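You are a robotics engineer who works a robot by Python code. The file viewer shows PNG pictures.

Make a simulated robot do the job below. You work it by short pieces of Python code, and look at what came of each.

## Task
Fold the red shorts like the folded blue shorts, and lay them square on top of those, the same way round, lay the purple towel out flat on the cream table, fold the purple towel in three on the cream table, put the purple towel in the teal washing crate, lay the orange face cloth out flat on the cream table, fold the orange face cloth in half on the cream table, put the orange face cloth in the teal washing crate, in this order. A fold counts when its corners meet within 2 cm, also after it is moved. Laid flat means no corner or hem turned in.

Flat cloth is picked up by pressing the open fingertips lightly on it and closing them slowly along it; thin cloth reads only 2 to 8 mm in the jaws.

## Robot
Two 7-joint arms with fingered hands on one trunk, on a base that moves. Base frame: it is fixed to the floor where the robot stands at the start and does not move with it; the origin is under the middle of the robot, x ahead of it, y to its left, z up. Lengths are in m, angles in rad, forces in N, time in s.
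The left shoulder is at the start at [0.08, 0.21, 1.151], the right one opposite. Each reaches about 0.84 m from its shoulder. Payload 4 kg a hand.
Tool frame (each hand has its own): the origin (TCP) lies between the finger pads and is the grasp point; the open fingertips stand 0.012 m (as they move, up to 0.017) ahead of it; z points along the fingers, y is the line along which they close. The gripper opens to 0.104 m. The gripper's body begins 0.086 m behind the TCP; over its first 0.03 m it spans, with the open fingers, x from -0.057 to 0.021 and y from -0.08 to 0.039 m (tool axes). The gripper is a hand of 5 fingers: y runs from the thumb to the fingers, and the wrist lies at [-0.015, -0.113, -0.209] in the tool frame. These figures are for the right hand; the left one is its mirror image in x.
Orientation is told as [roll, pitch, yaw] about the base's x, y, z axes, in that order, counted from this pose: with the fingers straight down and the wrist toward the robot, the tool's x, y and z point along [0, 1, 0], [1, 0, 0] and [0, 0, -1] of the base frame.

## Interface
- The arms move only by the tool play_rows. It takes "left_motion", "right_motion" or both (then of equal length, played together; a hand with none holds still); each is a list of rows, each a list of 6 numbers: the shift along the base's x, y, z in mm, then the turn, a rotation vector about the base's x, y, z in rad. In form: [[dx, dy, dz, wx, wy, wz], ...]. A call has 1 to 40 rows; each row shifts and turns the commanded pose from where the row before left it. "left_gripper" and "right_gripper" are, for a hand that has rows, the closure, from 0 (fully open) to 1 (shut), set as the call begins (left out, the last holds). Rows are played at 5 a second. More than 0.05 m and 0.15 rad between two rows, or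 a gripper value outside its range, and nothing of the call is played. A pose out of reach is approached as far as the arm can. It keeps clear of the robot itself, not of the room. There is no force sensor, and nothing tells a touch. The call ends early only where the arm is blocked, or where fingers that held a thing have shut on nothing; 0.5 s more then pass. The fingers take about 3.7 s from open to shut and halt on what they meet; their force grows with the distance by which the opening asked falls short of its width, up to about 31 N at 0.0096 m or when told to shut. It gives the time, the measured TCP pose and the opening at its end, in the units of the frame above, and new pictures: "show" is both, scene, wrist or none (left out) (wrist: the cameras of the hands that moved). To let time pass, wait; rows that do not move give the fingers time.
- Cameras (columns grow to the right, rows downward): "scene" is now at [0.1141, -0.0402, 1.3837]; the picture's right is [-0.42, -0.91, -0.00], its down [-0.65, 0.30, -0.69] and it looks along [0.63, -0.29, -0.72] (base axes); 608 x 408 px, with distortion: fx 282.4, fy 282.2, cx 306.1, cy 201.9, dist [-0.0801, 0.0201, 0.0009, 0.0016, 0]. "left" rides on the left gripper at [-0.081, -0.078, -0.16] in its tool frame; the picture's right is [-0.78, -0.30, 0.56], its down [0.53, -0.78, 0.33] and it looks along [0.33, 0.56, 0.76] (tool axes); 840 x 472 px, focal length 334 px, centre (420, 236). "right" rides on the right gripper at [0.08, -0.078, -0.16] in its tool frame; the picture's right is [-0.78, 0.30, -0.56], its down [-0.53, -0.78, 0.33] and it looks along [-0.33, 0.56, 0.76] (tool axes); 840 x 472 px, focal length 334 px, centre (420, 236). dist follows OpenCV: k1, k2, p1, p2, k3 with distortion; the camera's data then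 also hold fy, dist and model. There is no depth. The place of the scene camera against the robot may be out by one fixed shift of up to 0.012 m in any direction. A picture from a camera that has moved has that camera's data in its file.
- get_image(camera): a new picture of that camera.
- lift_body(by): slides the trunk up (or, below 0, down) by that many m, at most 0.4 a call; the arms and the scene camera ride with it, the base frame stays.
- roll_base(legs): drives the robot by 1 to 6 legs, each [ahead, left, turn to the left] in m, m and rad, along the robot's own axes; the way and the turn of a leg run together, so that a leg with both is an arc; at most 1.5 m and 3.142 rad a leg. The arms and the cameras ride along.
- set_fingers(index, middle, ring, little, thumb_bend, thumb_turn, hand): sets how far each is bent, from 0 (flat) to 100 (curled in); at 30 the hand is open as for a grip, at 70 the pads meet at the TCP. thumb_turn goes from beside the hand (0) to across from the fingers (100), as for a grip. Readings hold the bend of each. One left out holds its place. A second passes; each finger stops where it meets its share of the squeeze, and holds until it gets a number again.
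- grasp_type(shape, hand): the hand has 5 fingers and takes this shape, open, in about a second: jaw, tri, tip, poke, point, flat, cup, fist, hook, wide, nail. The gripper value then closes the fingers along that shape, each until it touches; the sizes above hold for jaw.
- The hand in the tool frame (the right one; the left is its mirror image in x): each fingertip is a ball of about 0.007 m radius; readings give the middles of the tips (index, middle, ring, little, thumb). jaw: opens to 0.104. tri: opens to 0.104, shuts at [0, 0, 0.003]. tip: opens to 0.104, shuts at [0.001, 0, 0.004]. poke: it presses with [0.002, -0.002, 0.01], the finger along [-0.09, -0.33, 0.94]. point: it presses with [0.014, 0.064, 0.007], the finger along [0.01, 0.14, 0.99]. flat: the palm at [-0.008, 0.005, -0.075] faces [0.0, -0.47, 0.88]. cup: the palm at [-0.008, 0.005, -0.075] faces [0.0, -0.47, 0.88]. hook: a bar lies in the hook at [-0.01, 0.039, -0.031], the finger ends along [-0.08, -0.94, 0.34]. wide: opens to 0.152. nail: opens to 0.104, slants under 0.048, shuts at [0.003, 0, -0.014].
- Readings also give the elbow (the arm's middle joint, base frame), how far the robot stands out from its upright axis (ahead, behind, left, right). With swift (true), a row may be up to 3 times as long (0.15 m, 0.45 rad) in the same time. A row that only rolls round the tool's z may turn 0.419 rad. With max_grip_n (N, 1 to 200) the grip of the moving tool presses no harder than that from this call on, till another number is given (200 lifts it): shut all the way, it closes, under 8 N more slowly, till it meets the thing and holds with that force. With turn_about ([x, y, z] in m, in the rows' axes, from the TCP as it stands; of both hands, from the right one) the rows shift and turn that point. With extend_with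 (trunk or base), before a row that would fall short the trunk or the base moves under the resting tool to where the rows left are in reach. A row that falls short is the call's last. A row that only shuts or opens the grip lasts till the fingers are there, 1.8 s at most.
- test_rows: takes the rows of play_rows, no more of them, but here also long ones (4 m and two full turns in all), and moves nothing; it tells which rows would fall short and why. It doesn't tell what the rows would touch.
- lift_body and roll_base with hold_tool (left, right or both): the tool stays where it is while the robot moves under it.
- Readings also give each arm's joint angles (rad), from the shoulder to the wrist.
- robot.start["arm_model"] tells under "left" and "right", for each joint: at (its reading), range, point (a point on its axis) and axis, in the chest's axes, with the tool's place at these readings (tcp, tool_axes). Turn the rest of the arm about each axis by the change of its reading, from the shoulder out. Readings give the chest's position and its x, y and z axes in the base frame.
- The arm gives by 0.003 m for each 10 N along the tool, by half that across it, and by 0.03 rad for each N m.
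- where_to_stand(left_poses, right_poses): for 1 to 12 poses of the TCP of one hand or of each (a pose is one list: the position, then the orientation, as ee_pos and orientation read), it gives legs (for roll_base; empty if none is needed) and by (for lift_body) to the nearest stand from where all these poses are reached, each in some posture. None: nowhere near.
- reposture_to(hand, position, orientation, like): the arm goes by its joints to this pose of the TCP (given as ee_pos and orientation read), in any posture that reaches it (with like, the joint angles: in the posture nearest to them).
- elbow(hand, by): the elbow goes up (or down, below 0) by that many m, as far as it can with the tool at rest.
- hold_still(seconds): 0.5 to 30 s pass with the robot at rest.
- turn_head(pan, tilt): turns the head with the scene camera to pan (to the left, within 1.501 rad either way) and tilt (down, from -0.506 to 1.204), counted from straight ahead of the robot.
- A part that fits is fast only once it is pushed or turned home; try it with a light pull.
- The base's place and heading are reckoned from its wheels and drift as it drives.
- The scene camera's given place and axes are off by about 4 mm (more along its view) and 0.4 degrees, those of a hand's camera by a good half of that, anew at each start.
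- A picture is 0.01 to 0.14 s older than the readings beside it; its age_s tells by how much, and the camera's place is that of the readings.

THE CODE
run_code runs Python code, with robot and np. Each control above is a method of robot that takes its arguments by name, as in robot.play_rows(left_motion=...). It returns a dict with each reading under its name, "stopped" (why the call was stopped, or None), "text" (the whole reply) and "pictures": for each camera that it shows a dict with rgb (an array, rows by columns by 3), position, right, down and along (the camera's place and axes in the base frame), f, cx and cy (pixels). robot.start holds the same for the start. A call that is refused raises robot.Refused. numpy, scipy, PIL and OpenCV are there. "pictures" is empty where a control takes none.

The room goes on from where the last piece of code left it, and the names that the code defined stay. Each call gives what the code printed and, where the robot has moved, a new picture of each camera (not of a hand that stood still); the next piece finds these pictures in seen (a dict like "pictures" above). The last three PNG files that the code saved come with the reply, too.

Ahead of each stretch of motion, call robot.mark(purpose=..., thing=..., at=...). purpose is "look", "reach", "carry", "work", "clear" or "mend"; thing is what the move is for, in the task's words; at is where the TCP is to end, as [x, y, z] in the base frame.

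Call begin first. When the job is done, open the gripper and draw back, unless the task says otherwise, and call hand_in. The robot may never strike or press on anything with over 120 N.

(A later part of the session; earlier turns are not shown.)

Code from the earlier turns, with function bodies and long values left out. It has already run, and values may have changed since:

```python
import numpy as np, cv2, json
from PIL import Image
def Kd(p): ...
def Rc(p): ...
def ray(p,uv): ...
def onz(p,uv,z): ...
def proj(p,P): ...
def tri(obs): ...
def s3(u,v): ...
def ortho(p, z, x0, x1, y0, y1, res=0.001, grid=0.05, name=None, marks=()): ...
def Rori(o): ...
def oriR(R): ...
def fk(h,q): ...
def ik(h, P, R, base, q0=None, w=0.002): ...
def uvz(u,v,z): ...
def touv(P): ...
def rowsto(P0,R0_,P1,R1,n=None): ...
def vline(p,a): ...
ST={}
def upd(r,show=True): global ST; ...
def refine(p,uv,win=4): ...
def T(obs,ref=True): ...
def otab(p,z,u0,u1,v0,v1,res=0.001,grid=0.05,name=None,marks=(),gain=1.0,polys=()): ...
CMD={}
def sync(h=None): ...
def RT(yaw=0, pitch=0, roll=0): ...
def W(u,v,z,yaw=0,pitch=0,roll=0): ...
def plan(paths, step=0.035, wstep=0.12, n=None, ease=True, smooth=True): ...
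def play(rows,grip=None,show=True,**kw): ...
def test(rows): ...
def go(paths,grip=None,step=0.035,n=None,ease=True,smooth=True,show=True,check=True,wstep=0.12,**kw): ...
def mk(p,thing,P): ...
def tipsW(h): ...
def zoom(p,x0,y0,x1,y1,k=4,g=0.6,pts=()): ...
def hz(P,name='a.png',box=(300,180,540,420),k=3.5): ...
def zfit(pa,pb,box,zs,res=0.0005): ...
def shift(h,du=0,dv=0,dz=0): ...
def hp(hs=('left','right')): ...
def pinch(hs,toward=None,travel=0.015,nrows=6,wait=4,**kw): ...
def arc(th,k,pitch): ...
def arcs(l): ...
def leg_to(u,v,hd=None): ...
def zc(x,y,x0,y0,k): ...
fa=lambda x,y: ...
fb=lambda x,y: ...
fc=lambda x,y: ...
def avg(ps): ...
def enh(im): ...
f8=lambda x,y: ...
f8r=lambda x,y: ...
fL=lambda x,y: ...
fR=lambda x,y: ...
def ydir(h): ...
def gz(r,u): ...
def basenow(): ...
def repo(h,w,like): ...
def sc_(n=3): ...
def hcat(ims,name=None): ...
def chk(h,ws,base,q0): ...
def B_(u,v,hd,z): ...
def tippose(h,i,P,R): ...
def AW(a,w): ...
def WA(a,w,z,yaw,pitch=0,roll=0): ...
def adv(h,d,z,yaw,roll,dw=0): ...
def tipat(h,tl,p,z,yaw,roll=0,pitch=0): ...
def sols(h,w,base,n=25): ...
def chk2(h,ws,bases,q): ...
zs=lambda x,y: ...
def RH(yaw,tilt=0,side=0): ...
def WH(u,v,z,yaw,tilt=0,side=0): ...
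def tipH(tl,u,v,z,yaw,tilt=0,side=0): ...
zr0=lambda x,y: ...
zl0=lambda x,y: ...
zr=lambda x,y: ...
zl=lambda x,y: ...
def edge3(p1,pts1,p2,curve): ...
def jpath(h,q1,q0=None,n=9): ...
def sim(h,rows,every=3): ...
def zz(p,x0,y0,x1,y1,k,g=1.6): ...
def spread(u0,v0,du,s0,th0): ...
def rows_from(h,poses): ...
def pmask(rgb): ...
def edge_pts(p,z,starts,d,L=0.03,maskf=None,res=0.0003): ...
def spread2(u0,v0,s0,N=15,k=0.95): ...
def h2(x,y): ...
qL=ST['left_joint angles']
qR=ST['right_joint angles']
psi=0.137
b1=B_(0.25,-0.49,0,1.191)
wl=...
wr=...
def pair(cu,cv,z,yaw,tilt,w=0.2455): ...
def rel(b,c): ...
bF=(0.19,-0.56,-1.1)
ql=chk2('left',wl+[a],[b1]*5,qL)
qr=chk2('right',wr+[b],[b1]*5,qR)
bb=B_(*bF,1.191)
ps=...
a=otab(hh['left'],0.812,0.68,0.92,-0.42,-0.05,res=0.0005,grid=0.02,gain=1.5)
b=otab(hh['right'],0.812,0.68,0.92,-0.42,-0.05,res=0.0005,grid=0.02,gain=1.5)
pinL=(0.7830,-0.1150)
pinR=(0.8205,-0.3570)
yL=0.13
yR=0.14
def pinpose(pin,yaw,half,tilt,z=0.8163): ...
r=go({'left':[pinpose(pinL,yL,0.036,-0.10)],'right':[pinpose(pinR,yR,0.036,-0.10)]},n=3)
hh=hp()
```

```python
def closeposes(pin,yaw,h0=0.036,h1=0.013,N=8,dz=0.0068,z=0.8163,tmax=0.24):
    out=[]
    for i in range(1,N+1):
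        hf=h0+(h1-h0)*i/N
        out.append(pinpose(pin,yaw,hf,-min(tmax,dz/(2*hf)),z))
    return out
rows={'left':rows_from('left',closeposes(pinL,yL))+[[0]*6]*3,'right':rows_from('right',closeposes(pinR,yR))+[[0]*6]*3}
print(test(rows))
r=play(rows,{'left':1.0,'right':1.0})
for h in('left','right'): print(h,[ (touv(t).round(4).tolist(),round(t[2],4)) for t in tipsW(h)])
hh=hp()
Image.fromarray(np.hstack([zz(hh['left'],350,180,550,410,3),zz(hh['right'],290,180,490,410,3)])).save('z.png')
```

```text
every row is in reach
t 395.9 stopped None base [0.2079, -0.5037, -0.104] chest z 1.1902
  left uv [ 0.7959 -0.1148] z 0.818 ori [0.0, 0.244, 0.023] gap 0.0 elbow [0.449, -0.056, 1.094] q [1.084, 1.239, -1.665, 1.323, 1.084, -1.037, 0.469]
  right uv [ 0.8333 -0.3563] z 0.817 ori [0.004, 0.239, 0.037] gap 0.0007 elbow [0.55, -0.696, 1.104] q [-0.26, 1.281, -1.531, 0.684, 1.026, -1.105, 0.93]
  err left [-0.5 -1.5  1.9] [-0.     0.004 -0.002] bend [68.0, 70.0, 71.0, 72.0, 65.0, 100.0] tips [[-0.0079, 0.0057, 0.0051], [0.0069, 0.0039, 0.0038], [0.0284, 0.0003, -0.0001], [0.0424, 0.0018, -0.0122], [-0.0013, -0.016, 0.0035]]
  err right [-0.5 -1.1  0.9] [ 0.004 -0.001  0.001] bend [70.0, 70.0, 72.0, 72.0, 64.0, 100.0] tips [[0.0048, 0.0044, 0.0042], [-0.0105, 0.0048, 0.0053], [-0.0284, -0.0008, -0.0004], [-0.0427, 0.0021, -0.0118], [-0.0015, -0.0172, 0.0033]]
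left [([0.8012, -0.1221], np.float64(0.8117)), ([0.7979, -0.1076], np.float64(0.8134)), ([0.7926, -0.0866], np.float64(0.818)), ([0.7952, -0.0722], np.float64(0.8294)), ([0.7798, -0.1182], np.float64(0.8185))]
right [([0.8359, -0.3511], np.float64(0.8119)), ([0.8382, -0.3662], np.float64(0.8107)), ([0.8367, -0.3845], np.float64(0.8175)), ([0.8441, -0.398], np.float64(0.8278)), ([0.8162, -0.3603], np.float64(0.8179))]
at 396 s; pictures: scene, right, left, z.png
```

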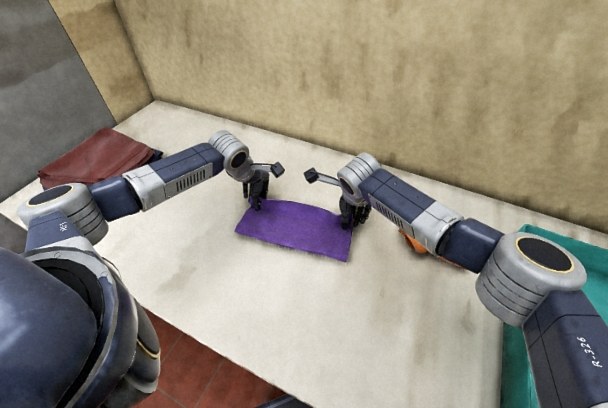

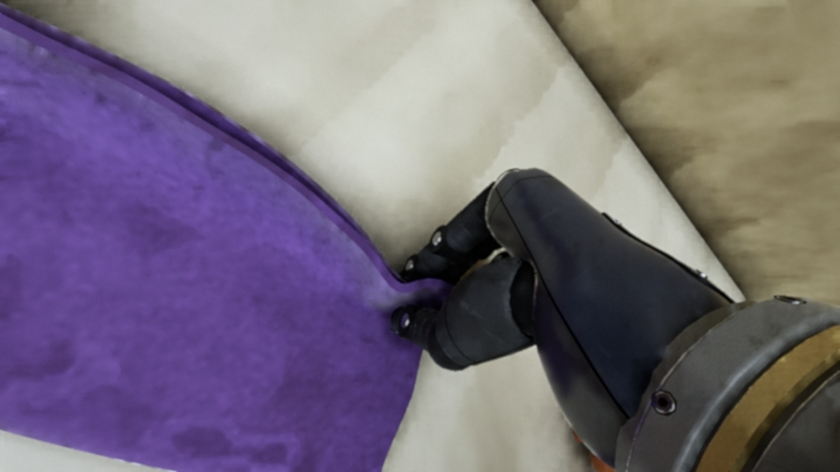

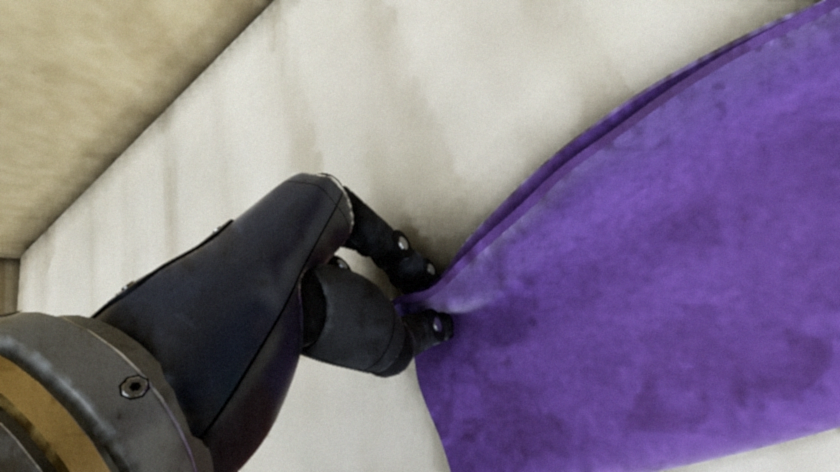

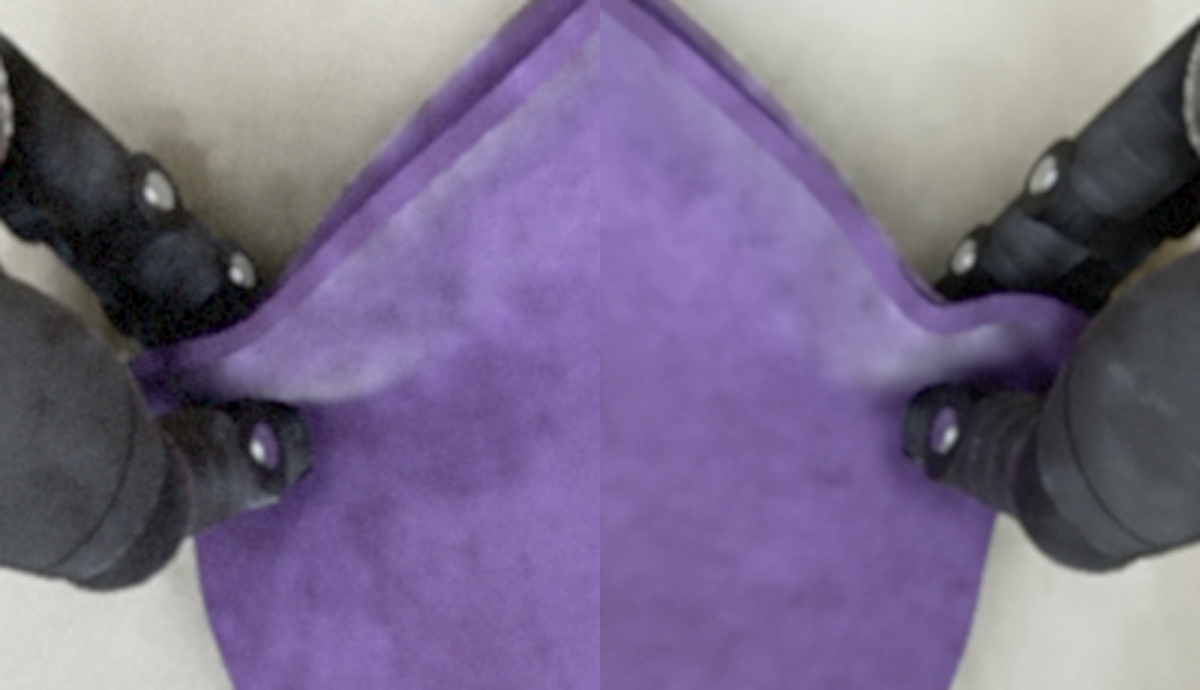

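```python
mk('carry','purple towel',uvz(0.80,-0.955,0.83))
Wd=0.2444
p1=pair(0.790,-0.238,0.862,0.15,-0.2,Wd);p2=pair(0.760,-0.238,0.925,0.13,-0.13,Wd);p3=pair(0.755,-0.228,0.965,0.03,-0.10,Wd)
r=go({'left':[p1[0],p2[0],p3[0]],'right':[p1[1],p2[1],p3[1]]},step=0.02)
s=sc_(2); hh=hp()
Image.fromarray(zz(s,200,110,400,290,5,1.4)).save('z.png')
```

```text
t 399.0 stopped None base [0.2079, -0.5037, -0.104] chest z 1.1919
  left uv [ 0.7514 -0.1074] z 0.9658 ori [0.002, 0.101, -0.079] gap 0.0 elbow [0.384, -0.015, 1.156] q [1.347, 1.456, -1.487, 1.712, 1.253, -1.164, 0.415]
  right uv [ 0.7587 -0.3518] z 0.9657 ori [0.0, 0.099, -0.077] gap 0.0 elbow [0.563, -0.734, 1.171] q [-0.131, 1.504, -1.503, 1.288, 0.949, -1.513, 1.389]
  err left [-0.1 -1.6  0.8] [ 0.002  0.001 -0.004] bend [66.0, 70.0, 72.0, 72.0, 66.0, 100.0] tips [[-0.0079, 0.0066, 0.0052], [0.0063, 0.0054, 0.0049], [0.0284, 0.0003, -0.0001], [0.0424, 0.0018, -0.0122], [-0.0026, -0.0152, 0.0037]]
  err right [-0.2 -1.7  0.7] [-0.    -0.001 -0.002] bend [69.0, 70.0, 72.0, 72.0, 65.0, 100.0] tips [[0.0065, 0.0029, 0.0045], [-0.0078, 0.0059, 0.0055], [-0.0284, -0.0008, -0.0004], [-0.0423, 0.0001, -0.0123], [-0.0003, -0.0147, 0.0035]]
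at 400 s; pictures: scene, right, left, z.png
```

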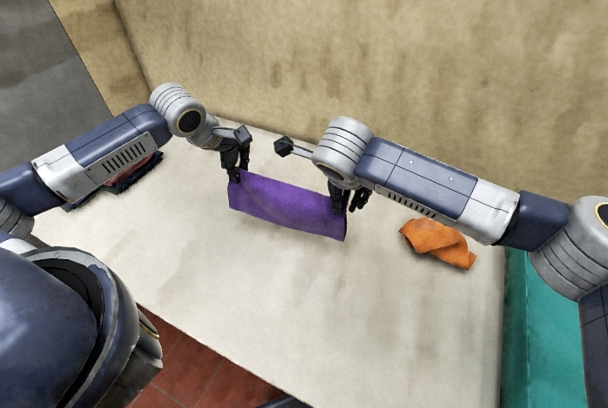

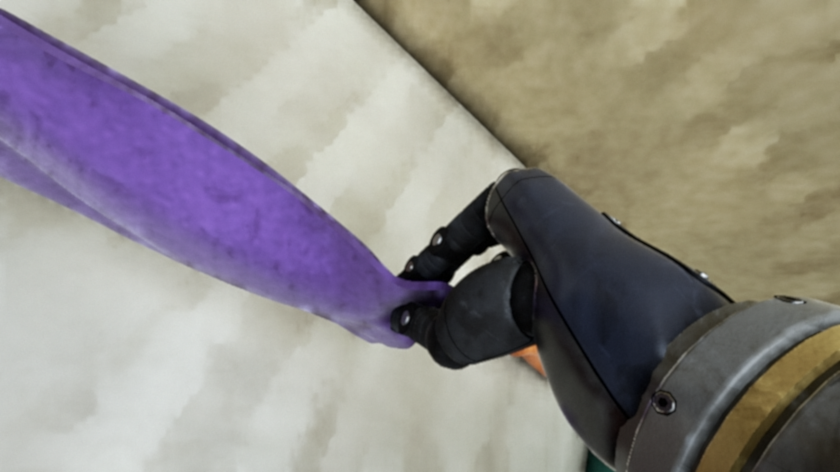

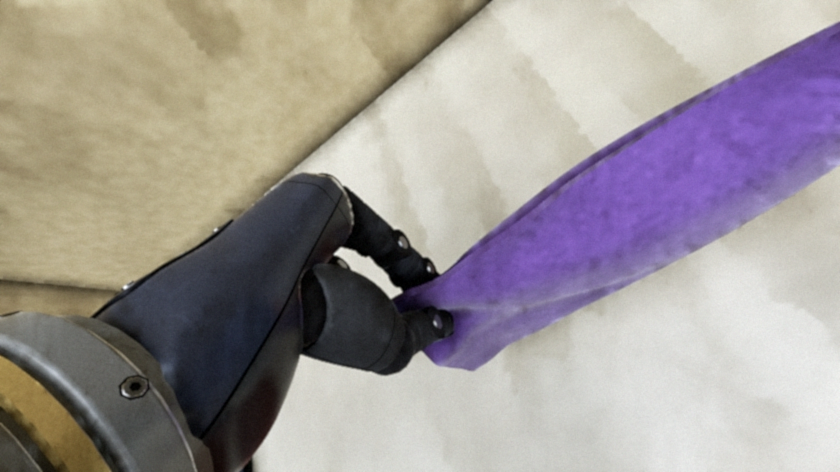

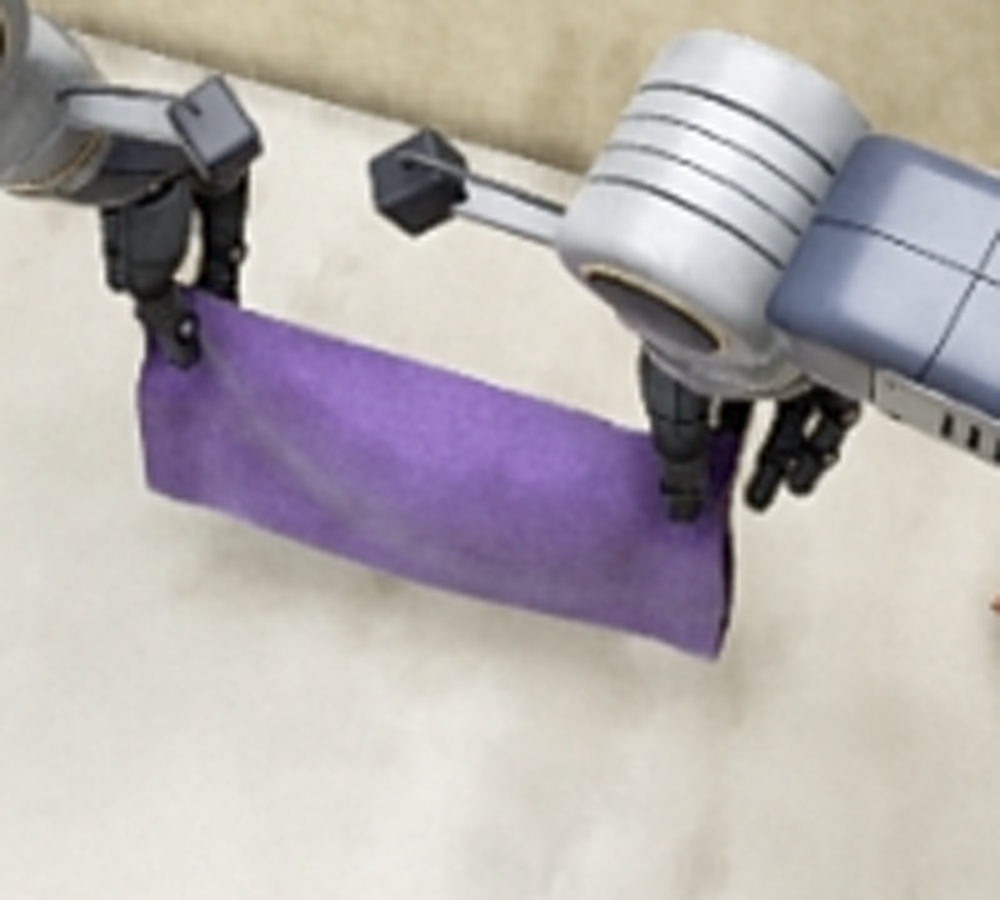

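```python
p1=pair(0.757,-0.21,1.005,-0.2,-0.10,Wd);p2=pair(0.76,-0.191,1.025,-0.47,-0.10,Wd)
r=go({'left':[p1[0],p2[0]],'right':[p1[1],p2[1]]},step=0.025,wstep=0.08)
if r and not r['stopped']:
    lg=leg_to(0.19,-0.56,-1.1);print(lg)
    r=robot.roll_base(legs=[lg]);upd(r);sync();print(r['stopped'],r['stands out'])
    s=sc_(3); hh=hp()
    otab(s,0.88,0.38,1.05,-1.2,-0.65,res=0.0008,name='o.png',gain=1.3,marks=[touv(CMD[h][0]) for h in('left','right')])
```

```text
t 402.9 stopped None base [0.2079, -0.5037, -0.104] chest z 1.191
  left uv [ 0.8154 -0.0836] z 1.0264 ori [-0.002, 0.101, -0.574] gap 0.0 elbow [0.447, -0.038, 1.174] q [1.126, 1.532, -1.299, 1.218, 1.646, -1.307, -0.401]
  right uv [ 0.705  -0.3015] z 1.0258 ori [-0.002, 0.101, -0.578] gap 0.0 elbow [0.551, -0.634, 1.203] q [-0.466, 1.618, -1.429, 1.038, 1.011, -1.906, 1.85]
  err left [-0.2 -1.5  1.4] [-0.001  0.002  0.001] bend [66.0, 70.0, 72.0, 72.0, 67.0, 99.0] tips [[-0.0079, 0.0066, 0.0052], [0.0063, 0.0054, 0.0049], [0.0284, 0.0003, -0.0001], [0.0424, 0.0018, -0.0122], [-0.0052, -0.0143, 0.0043]]
  err right [ 0.2 -1.5  0.8] [-0.001  0.002 -0.003] bend [70.0, 69.0, 72.0, 72.0, 65.0, 100.0] tips [[0.0065, 0.0029, 0.0045], [-0.0078, 0.0059, 0.0055], [-0.0284, -0.0008, -0.0004], [-0.0423, 0.0001, -0.0123], [-0.0015, -0.0139, 0.0032]]
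[-0.01797030677671209, -0.11079235779049618, -1.101]
t 410.4 stopped stopped in leg 1: the robot was blocked (the scanner: something stands in the base's way); the commanded pose is now the measured one base [0.1407, -0.5763, -1.084] chest z 1.191
  left uv [ 0.841  -0.7962] z 1.0258 ori [-0.002, 0.101, -1.548] gap 0.0 elbow [0.661, -0.512, 1.174] q [1.127, 1.531, -1.299, 1.22, 1.646, -1.306, -0.4]
  right uv [ 0.5987 -0.8271] z 1.0256 ori [-0.003, 0.101, -1.552] gap 0.0 elbow [0.227, -0.933, 1.202] q [-0.466, 1.618, -1.429, 1.038, 1.011, -1.904, 1.848]
stopped in leg 1: the robot was blocked (the scanner: something stands in the base's way); the commanded pose is now the measured one [0.62, 0.27, 0.55, 0.29]
at 410 s; pictures: scene, right, left, o.png
```

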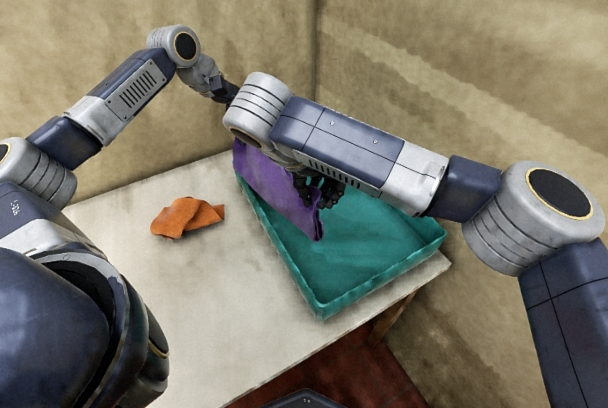

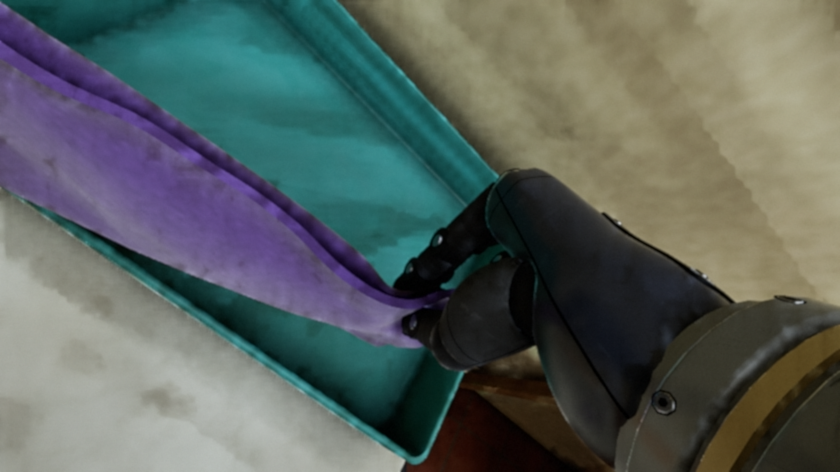

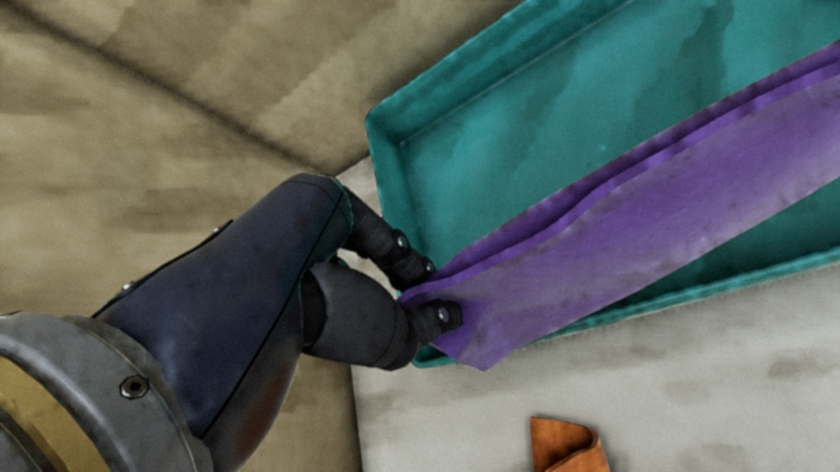

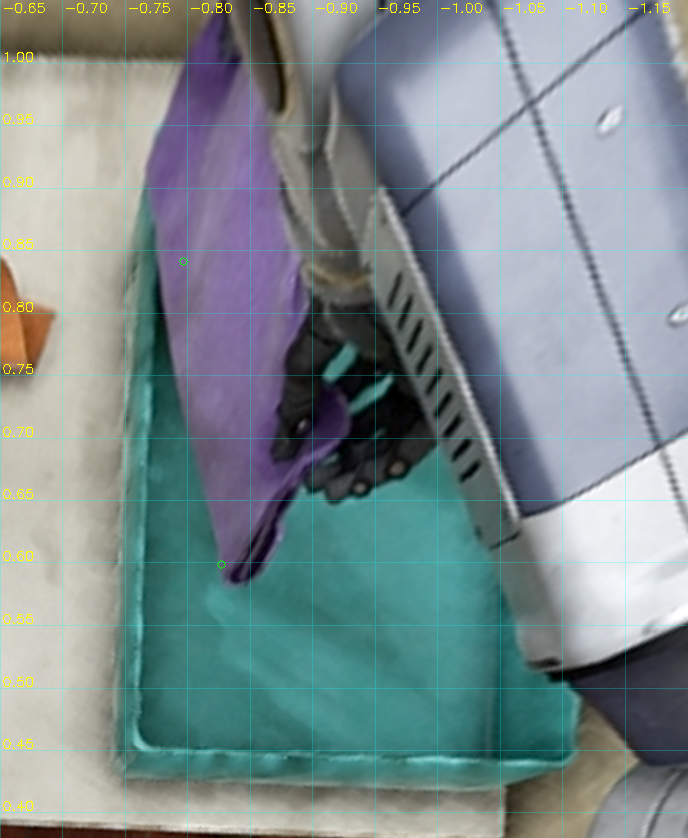

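```python
print('NL rim');X=T([(hh['right'],(417,461)),(s,(323,306))],False)
print('FL rim', [(z,touv(onz(hh['left'],(415,364),z)).round(3).tolist()) for z in(0.87,0.88,0.89)])
print('FR rim', [(z,touv(onz(hh['left'],(367,116),z)).round(3).tolist()) for z in(0.87,0.88,0.89)])
print('NR rim', [(z,touv(onz(s,(448,233),z)).round(3).tolist()) for z in(0.87,0.88,0.89)])
print('NL rim', [(z,touv(onz(hh['right'],(417,461),z)).round(3).tolist()) for z in(0.87,0.88,0.89)])
print('FR floor',touv(onz(hh['left'],(401,146),0.806)),'R floor',touv(onz(hh['left'],(600,15),0.806)),touv(onz(hh['right'],(290,40),0.806)),touv(onz(hh['right'],(450,220),0.806)))
a=otab(hh['left'],0.88,0.40,1.02,-1.16,-0.70,res=0.001,grid=0.05,gain=1.5)
b=otab(hh['right'],0.88,0.40,1.02,-1.16,-0.70,res=0.001,grid=0.05,gain=1.5)
Image.fromarray(np.hstack([a,b])).save('o.png')
print(touv(np.array(ST['robot x, y, heading'][:2]+[0])))
```

```text
NL rim
[ 0.4515 -0.7629] 0.8798 [0.0009, 0.0009]
FL rim [(0.87, [0.956, -0.782]), (0.88, [0.95, -0.781]), (0.89, [0.943, -0.78])]
FR rim [(0.87, [0.939, -1.14]), (0.88, [0.933, -1.128]), (0.89, [0.927, -1.116])]
NR rim [(0.87, [0.441, -1.118]), (0.88, [0.438, -1.11]), (0.89, [0.435, -1.101])]
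NL rim [(0.87, [0.445, -0.762]), (0.88, [0.452, -0.762]), (0.89, [0.459, -0.762])]
FR floor [ 0.9276 -1.1124] R floor [ 0.6155 -1.1088] [ 0.8397 -1.1003] [ 0.5127 -1.0596]
[ 0.2003 -0.5584]
at 410 s; pictures: o.png
```

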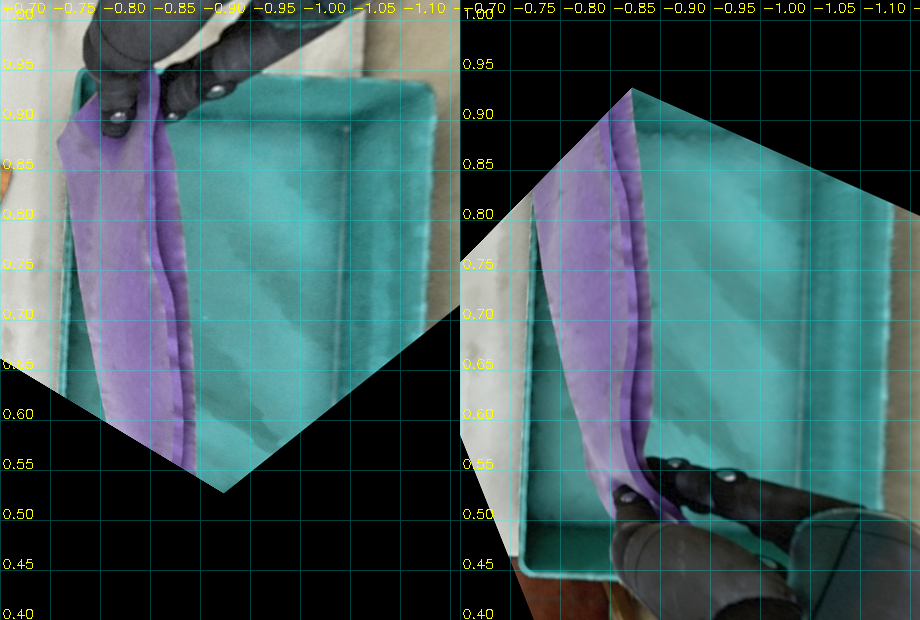

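```python
Image.fromarray(zz(s,280,220,520,408,5,1.8)).save('z.png')
print('wall foot',[touv(onz(s,p,0.0)).round(3) for p in [(385,345),(410,377),(436,406)]])
yc=-1.608
ps=[pair(0.70,-0.865,0.985,-1.53,-0.10,Wd),pair(0.683,-0.893,0.925,yc,-0.10,Wd),pair(0.681,-0.950,0.900,yc,-0.08,Wd),pair(0.680,-0.988,0.868,yc,-0.06,Wd),pair(0.679,-1.008,0.832,yc,-0.06,Wd),pair(0.678,-1.035,0.825,yc,-0.06,Wd)]
bb=basenow()
chk2('left',[p[0] for p in ps],[bb]*6,ST['left_joint angles']);chk2('right',[p[1] for p in ps],[bb]*6,ST['right_joint angles'])
print(test(plan({'left':[p[0] for p in ps],'right':[p[1] for p in ps]},step=0.02)))
```

```text
wall foot [array([ 0.394, -1.126]), array([ 0.231, -1.13 ]), array([ 0.09 , -1.145])]
left [ 0.8221 -0.86  ] 0.985 [ 0.95  1.47 -1.35  1.1   1.61 -1.22 -0.45] 0.0 elb [ 0.7188 -0.4944] 1.156 wr [ 0.8343 -0.7671] 1.205
left [ 0.8051 -0.8975] 0.925 [ 0.84  1.37 -1.4   1.01  1.58 -1.13 -0.53] 0.0 elb [ 0.7132 -0.5272] 1.128 wr [ 0.8242 -0.805 ] 1.144
left [ 0.8031 -0.9545] 0.9 [ 0.64  1.35 -1.39  0.77  1.59 -1.06 -0.6 ] 0.0 elb [ 0.7019 -0.5826] 1.121 wr [ 0.8224 -0.8589] 1.117
left [ 0.8021 -0.9925] 0.868 [ 0.48  1.31 -1.35  0.54  1.62 -0.99 -0.71] 0.0 elb [ 0.6825 -0.6269] 1.11 wr [ 0.8207 -0.8919] 1.083
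left [ 0.8011 -1.0125] 0.832 [ 0.32  1.28 -1.3   0.28  1.67 -0.94 -0.86] 0.0 elb [ 0.6583 -0.6647] 1.101 wr [ 0.8177 -0.9135] 1.046
left [ 0.8001 -1.0395] 0.825 [ 0.18  1.31 -1.25  0.05  1.72 -0.91 -0.97] 0.007 elb [ 0.6337 -0.6984] 1.107 wr [ 0.8138 -0.9305] 1.042
right [ 0.5779 -0.87  ] 0.985 [-0.35  1.54 -1.46  1.11  0.98 -1.86  1.9 ] 0.0 elb [ 0.3013 -0.9316] 1.179 wr [ 0.5585 -0.7766] 1.207
right [ 0.5609 -0.8885] 0.925 [-0.29  1.42 -1.52  1.14  0.93 -1.8   2.  ] 0.0 elb [ 0.2874 -0.9431] 1.147 wr [ 0.5492 -0.7949] 1.143
right [ 0.5589 -0.9455] 0.9 [-0.21  1.39 -1.57  1.08  0.88 -1.69  1.91] 0.0 elb [ 0.269  -0.9591] 1.139 wr [ 0.5476 -0.8464] 1.116
right [ 0.5579 -0.9835] 0.868 [-0.18  1.35 -1.61  1.    0.84 -1.58  1.86] 0.0 elb [ 0.2604 -0.963 ] 1.126 wr [ 0.547  -0.8794] 1.085
right [ 0.5569 -1.0035] 0.832 [-0.18  1.29 -1.64  0.91  0.81 -1.48  1.84] 0.0 elb [ 0.2571 -0.9603] 1.111 wr [ 0.5459 -0.8991] 1.047
right [ 0.5559 -1.0305] 0.825 [-0.16  1.29 -1.64  0.84  0.81 -1.42  1.78] 0.0 elb [ 0.2543 -0.9626] 1.109 wr [ 0.5449 -0.9291] 1.043
left hand would fall short: row 19 (row 19: joint 4 at its end (1 is at the shoulder); short by 0.009 m and 0.0 rad; the last pose is in reach with the trunk moved by -0.05 m; with extend_with the robot looks for a place from which the rows are in reach)
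at 410 s; pictures: scene, z.png
```

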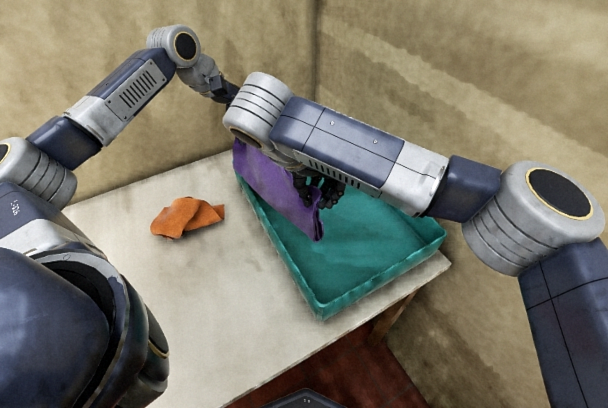

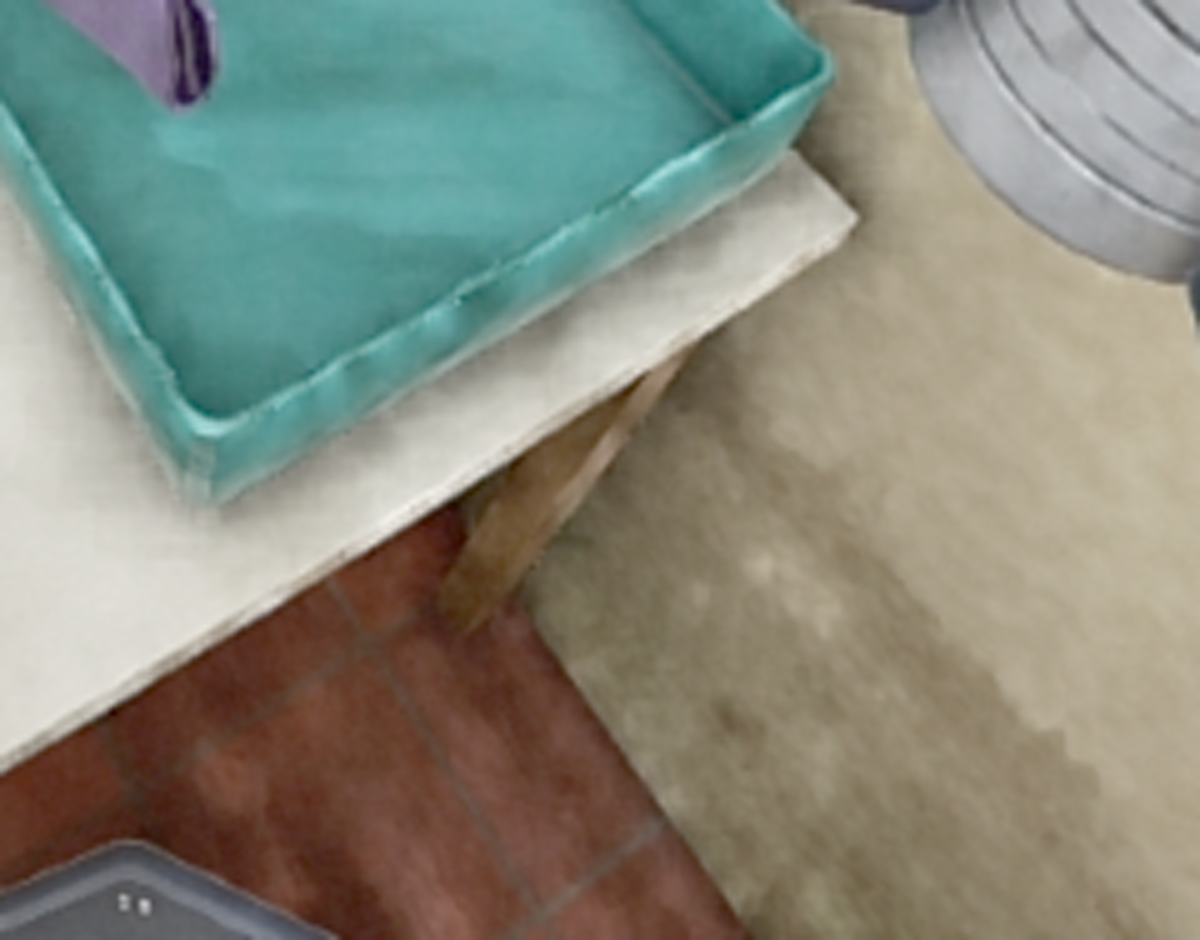

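```python
ps=[pair(0.695,-0.862,0.985,-1.53,-0.10,Wd),pair(0.670,-0.888,0.928,yc,-0.08,Wd),pair(0.667,-0.945,0.902,yc,0.0,Wd),pair(0.666,-0.983,0.870,yc,0.08,Wd),pair(0.665,-1.000,0.840,yc,0.12,Wd),pair(0.664,-1.025,0.828,yc,0.10,Wd)]
chk2('left',[p[0] for p in ps],[bb]*6,ST['left_joint angles']);chk2('right',[p[1] for p in ps],[bb]*6,ST['right_joint angles'])
t=test(plan({'left':[p[0] for p in ps],'right':[p[1] for p in ps]},step=0.02));print(t)
if t.startswith('every'):
    r=go({'left':[p[0] for p in ps[:5]],'right':[p[1] for p in ps[:5]]},step=0.016,wstep=0.05)
    s=sc_(3); hh=hp()
    a=otab(hh['left'],0.815,0.44,0.92,-1.14,-0.78,res=0.0007,grid=0.05,gain=1.5)
    b=otab(hh['right'],0.815,0.44,0.92,-1.14,-0.78,res=0.0007,grid=0.05,gain=1.5)
    Image.fromarray(np.hstack([a,b])).save('o.png')
```

```text
left [ 0.8171 -0.857 ] 0.985 [ 0.97  1.47 -1.35  1.14  1.6  -1.22 -0.43] 0.0 elb [ 0.7183 -0.4894] 1.155 wr [ 0.8284 -0.7631] 1.207
left [ 0.7921 -0.8925] 0.928 [ 0.88  1.36 -1.4   1.1   1.56 -1.11 -0.49] 0.0 elb [ 0.7127 -0.5131] 1.124 wr [ 0.811  -0.7977] 1.147
left [ 0.7891 -0.9495] 0.902 [ 0.74  1.3  -1.38  0.94  1.56 -0.99 -0.55] 0.0 elb [ 0.705  -0.5542] 1.107 wr [ 0.8084 -0.8362] 1.111
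left [ 0.7881 -0.9875] 0.87 [ 0.63  1.23 -1.34  0.79  1.59 -0.87 -0.67] 0.0 elb [ 0.6908 -0.5818] 1.086 wr [ 0.8059 -0.8603] 1.07
left [ 0.7871 -1.0045] 0.84 [ 0.57  1.17 -1.3   0.67  1.63 -0.8  -0.79] 0.0 elb [ 0.6784 -0.5982] 1.07 wr [ 0.8091 -0.8651] 1.033
left [ 0.7861 -1.0295] 0.828 [ 0.42  1.19 -1.25  0.47  1.68 -0.8  -0.87] 0.0 elb [ 0.6643 -0.6359] 1.075 wr [ 0.8053 -0.8961] 1.023
right [ 0.5729 -0.867 ] 0.985 [-0.34  1.53 -1.46  1.14  0.98 -1.87  1.92] 0.0 elb [ 0.2995 -0.9338] 1.179 wr [ 0.5535 -0.7739] 1.204
right [ 0.5479 -0.8835] 0.928 [-0.27  1.42 -1.53  1.21  0.92 -1.84  2.04] 0.0 elb [ 0.2829 -0.9476] 1.147 wr [ 0.5373 -0.7862] 1.144
right [ 0.5449 -0.9405] 0.902 [-0.2   1.39 -1.61  1.17  0.84 -1.74  1.99] 0.0 elb [ 0.2672 -0.9613] 1.14 wr [ 0.5344 -0.8255] 1.11
right [ 0.5439 -0.9785] 0.87 [-0.18  1.35 -1.69  1.1   0.76 -1.65  1.98] 0.0 elb [ 0.2624 -0.9628] 1.128 wr [ 0.5337 -0.8492] 1.07
right [ 0.5429 -0.9955] 0.84 [-0.19  1.3  -1.74  1.03  0.7  -1.58  2.  ] 0.0 elb [ 0.2619 -0.9588] 1.115 wr [ 0.5334 -0.8584] 1.035
right [ 0.5419 -1.0205] 0.828 [-0.16  1.28 -1.74  0.97  0.7  -1.51  1.95] 0.0 elb [ 0.2544 -0.9636] 1.111 wr [ 0.5318 -0.8871] 1.023
every row is in reach
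t 415.0 stopped None base [0.1407, -0.5764, -1.084] chest z 1.1914
  left uv [ 0.787  -1.0045] z 0.8404 ori [0.0, -0.12, -1.714] gap 0.0 elbow [0.612, -0.6619, 1.069] q [0.571, 1.168, -1.286, 0.696, 1.607, -0.81, -0.771]
  right uv [ 0.5425 -0.9952] z 0.8405 ori [-0.004, -0.119, -1.714] gap 0.0 elbow [0.158, -0.983, 1.112] q [-0.18, 1.293, -1.724, 1.054, 0.686, -1.607, 2.0]
  err left [-0.1  0.   0.4] [ 0.    -0.    -0.001] bend [65.0, 71.0, 72.0, 72.0, 68.0, 97.0] tips [[-0.0069, 0.0068, 0.0061], [0.0073, 0.0032, 0.0038], [0.0284, 0.0003, -0.0001], [0.0424, 0.0018, -0.0122], [-0.0102, -0.0123, 0.0037]]
  err right [-0.4  0.3  0.5] [ 0.002  0.004 -0.001] bend [70.0, 67.0, 71.0, 72.0, 65.0, 100.0] tips [[0.0061, 0.0012, 0.0038], [-0.0074, 0.0087, 0.0055], [-0.028, 0.0003, 0.001], [-0.0423, 0.0001, -0.0123], [-0.0071, -0.013, 0.0023]]
at 415 s; pictures: scene, right, left, o.png
```

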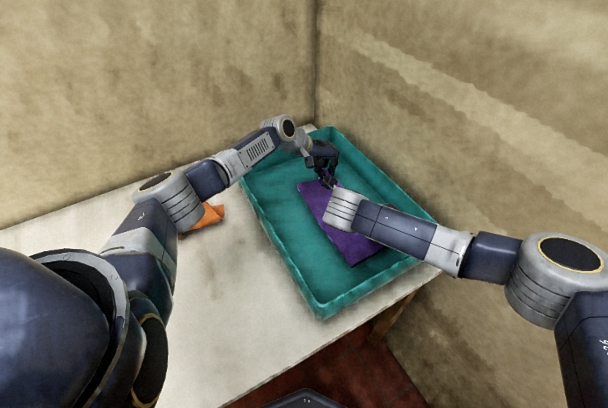

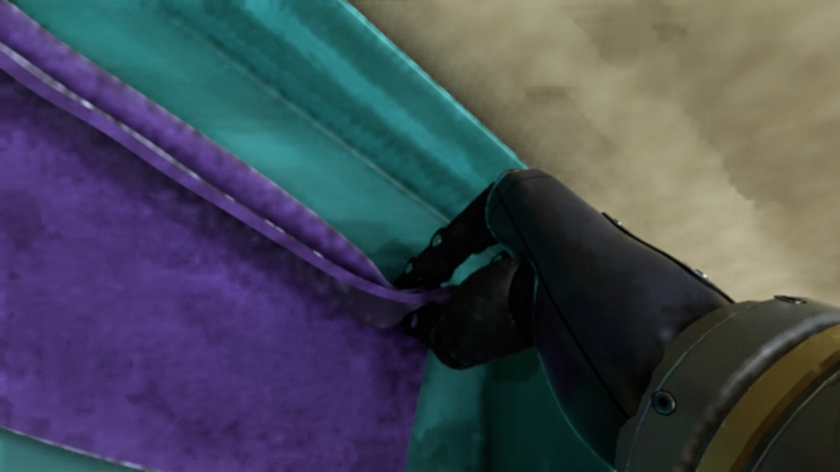

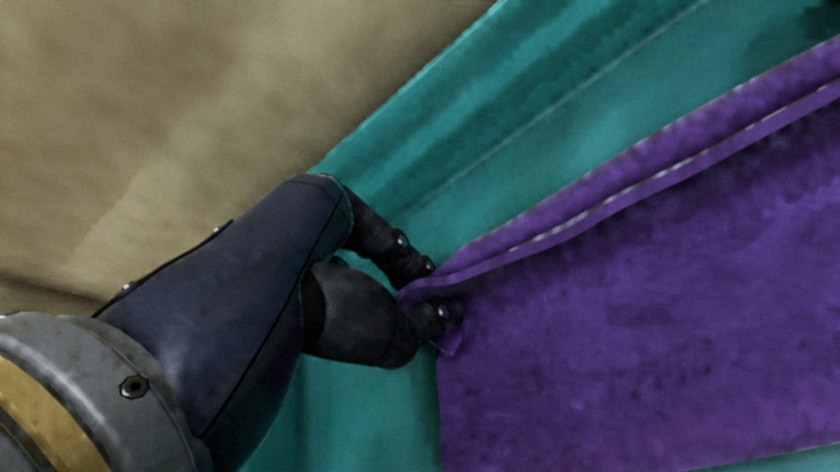

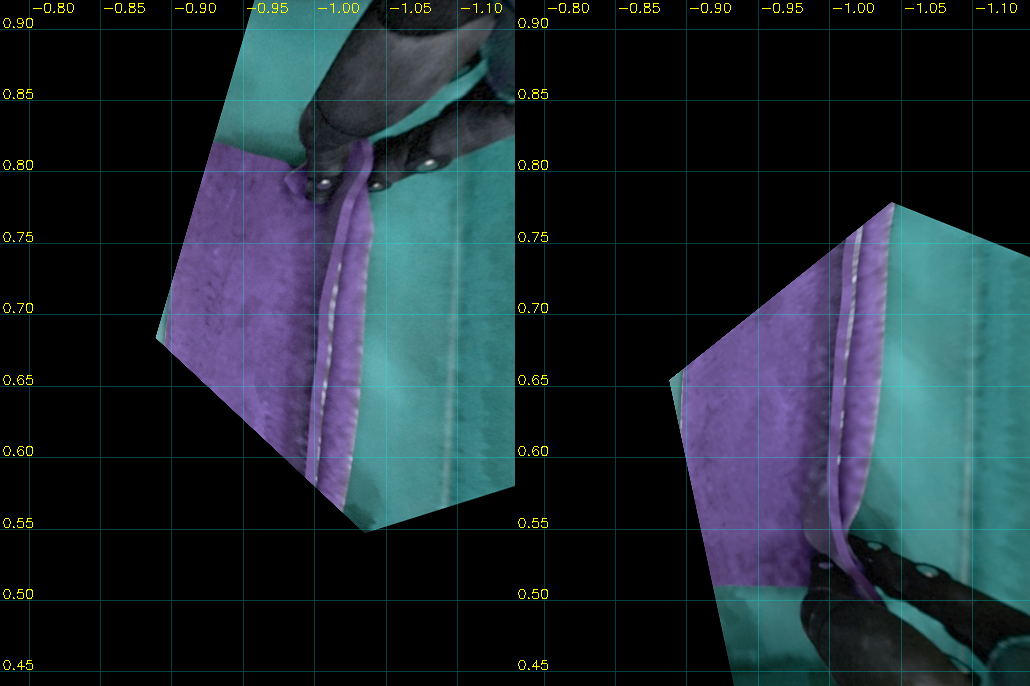

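```python
p=pair(0.665,-1.006,0.828,yc,0.0,Wd)
r=go({'left':[p[0]],'right':[p[1]]},n=4,show=False)
mk('clear','purple towel',uvz(0.787,-1.035,0.828))
ps=[pair(0.665-0.001*i/9,-1.006-0.026*i/9,0.828,yc,0.0+0.03*i/9,Wd) for i in range(1,10)]
rows={'left':[[0]*6]*2+rows_from('left',[q[0] for q in ps]),'right':[[0]*6]*2+rows_from('right',[q[1] for q in ps])}
t=test(rows);print(t)
if t.startswith('every'):
    r=play(rows,{'left':0.40,'right':0.40})
s=sc_(3); hh=hp()
a=otab(hh['left'],0.815,0.44,0.92,-1.14,-0.78,res=0.0007,grid=0.05,gain=1.5)
b=otab(hh['right'],0.815,0.44,0.92,-1.14,-0.78,res=0.0007,grid=0.05,gain=1.5)
Image.fromarray(np.hstack([a,b])).save('o.png')
for h in('left','right'): print(h,[ (touv(t).round(4).tolist(),round(t[2],4)) for t in tipsW(h)])
```

```text
every row is in reach
t 420.2 stopped None base [0.1407, -0.5764, -1.084] chest z 1.1916
  left uv [ 0.7864 -1.037 ] z 0.8281 ori [-0.003, -0.028, -1.714] gap 0.0626 elbow [0.581, -0.726, 1.088] q [0.321, 1.241, -1.229, 0.337, 1.651, -0.864, -0.866]
  right uv [ 0.5421 -1.0275] z 0.8285 ori [0.0, -0.026, -1.71] gap 0.063 elbow [0.142, -0.993, 1.11] q [-0.117, 1.286, -1.698, 0.979, 0.737, -1.485, 1.887]
  err left [ 0.3 -0.5  0.1] [ 0.002  0.003 -0.001] bend [46.0, 46.0, 46.0, 46.0, 46.0, 100.0] tips [[-0.006, 0.0382, 0.0035], [0.0115, 0.0377, 0.0038], [0.0272, 0.0393, 0.0009], [0.0433, 0.0409, -0.0117], [0.0005, -0.0387, 0.0026]]
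  err right [ 0.2 -0.1  0.5] [ 0.004 -0.001  0.003] bend [46.0, 46.0, 46.0, 46.0, 46.0, 100.0] tips [[0.006, 0.0382, 0.0048], [-0.0112, 0.0386, 0.0039], [-0.0265, 0.0377, -0.0005], [-0.0427, 0.0397, -0.0125], [0.0002, -0.0389, 0.0036]]
left [([0.7789, -1.075], np.float64(0.8257)), ([0.7965, -1.0752], np.float64(0.8253)), ([0.8121, -1.0773], np.float64(0.8282)), ([0.8282, -1.0792], np.float64(0.8408)), ([0.7884, -0.9984], np.float64(0.8244))]
right [([0.5468, -1.066], np.float64(0.8247)), ([0.5296, -1.0658], np.float64(0.8256)), ([0.5143, -1.0643], np.float64(0.83)), ([0.4981, -1.0654], np.float64(0.842)), ([0.5436, -0.9888], np.float64(0.8239))]
at 420 s; pictures: scene, right, left, o.png
```

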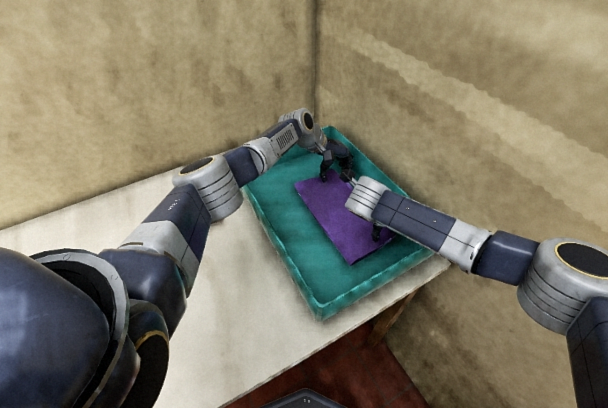

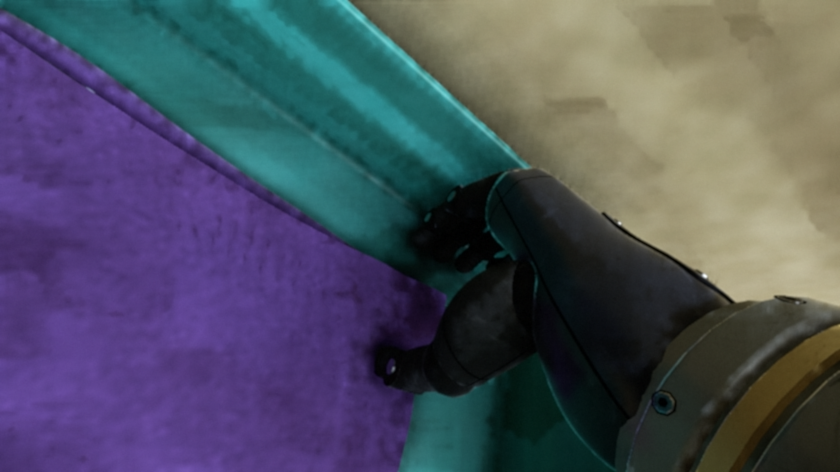

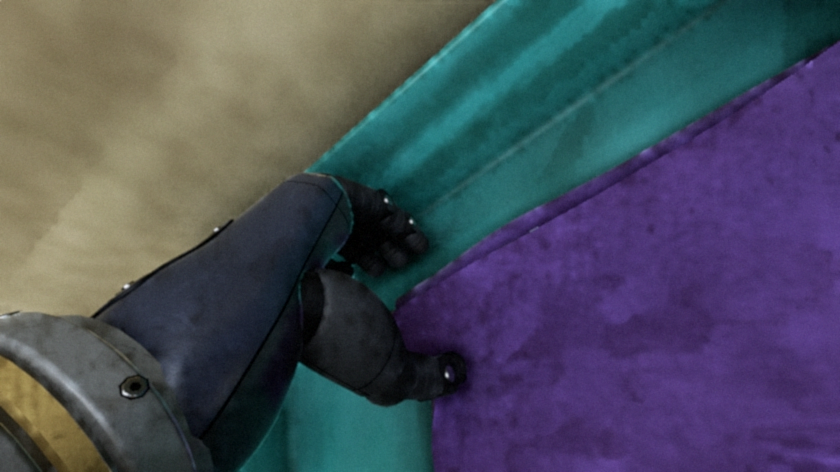

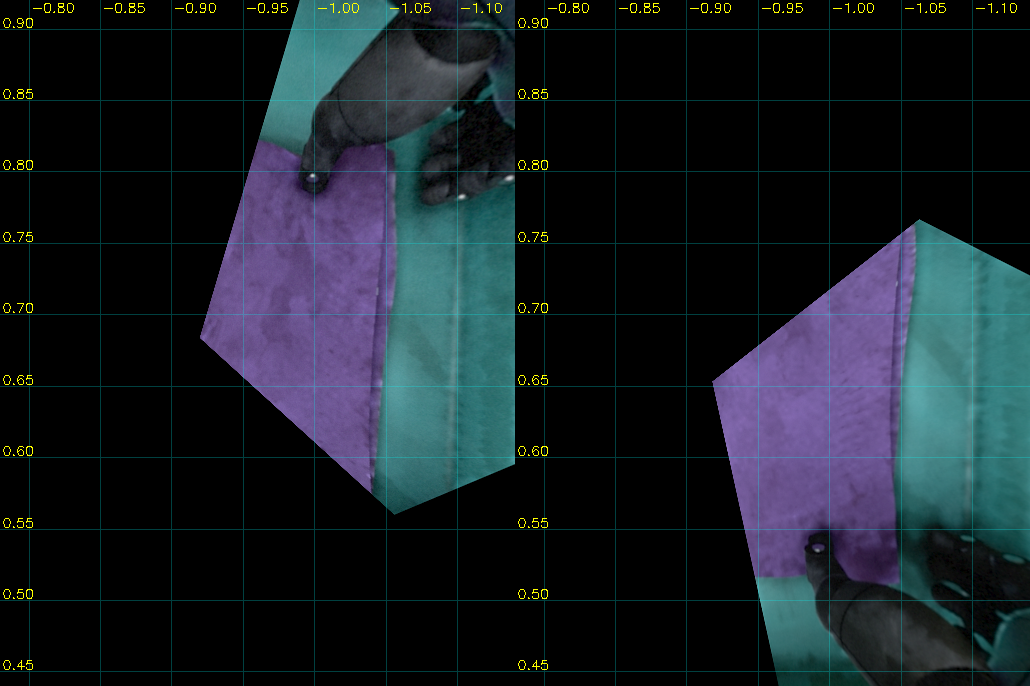

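```python
mk('clear','purple towel',uvz(0.80,-0.90,0.96))
ps=[pair(0.665,-1.028,0.86,yc,0.03,Wd),pair(0.668,-0.99,0.92,yc,0.0,Wd+0.005),pair(0.675,-0.93,0.965,-1.52,-0.05,Wd+0.01)]
r=go({'left':[p[0] for p in ps],'right':[p[1] for p in ps]},step=0.035)
s=sc_(3); hh=hp()
a=otab(hh['left'],0.815,0.46,0.88,-1.12,-0.84,res=0.0005,grid=0.02,gain=1.7)
b=otab(hh['right'],0.815,0.46,0.88,-1.12,-0.84,res=0.0005,grid=0.02,gain=1.7)
Image.fromarray(np.hstack([a,b])).save('o.png')
Image.fromarray(zz(s,130,150,420,330,4,1.5)).save('z.png')
```

```text
t 422.0 stopped None base [0.1407, -0.5763, -1.084] chest z 1.1906
  left uv [ 0.8025 -0.9237] z 0.9647 ori [0.0, 0.049, -1.625] gap 0.0633 elbow [0.654, -0.607, 1.144] q [0.806, 1.428, -1.354, 1.044, 1.543, -1.117, -0.375]
  right uv [ 0.5482 -0.9364] z 0.9649 ori [-0.002, 0.051, -1.628] gap 0.063 elbow [0.157, -0.996, 1.171] q [-0.152, 1.51, -1.52, 1.25, 0.929, -1.803, 1.873]
  err left [ 0.5 -0.2 -0.3] [-0.001  0.     0.   ] bend [46.0, 46.0, 46.0, 46.0, 46.0, 99.0] tips [[-0.006, 0.0382, 0.0035], [0.0115, 0.0377, 0.0038], [0.0272, 0.0393, 0.0009], [0.0433, 0.0409, -0.0117], [0.0005, -0.0387, 0.0026]]
  err right [ 0.2  0.  -0.1] [ 0.001  0.002 -0.003] bend [46.0, 46.0, 46.0, 46.0, 46.0, 100.0] tips [[0.006, 0.0382, 0.0048], [-0.0112, 0.0386, 0.0039], [-0.0265, 0.0377, -0.0005], [-0.0427, 0.0397, -0.0125], [0.0002, -0.0389, 0.0036]]
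at 422 s; pictures: scene, right, left, o.png, z.png
```

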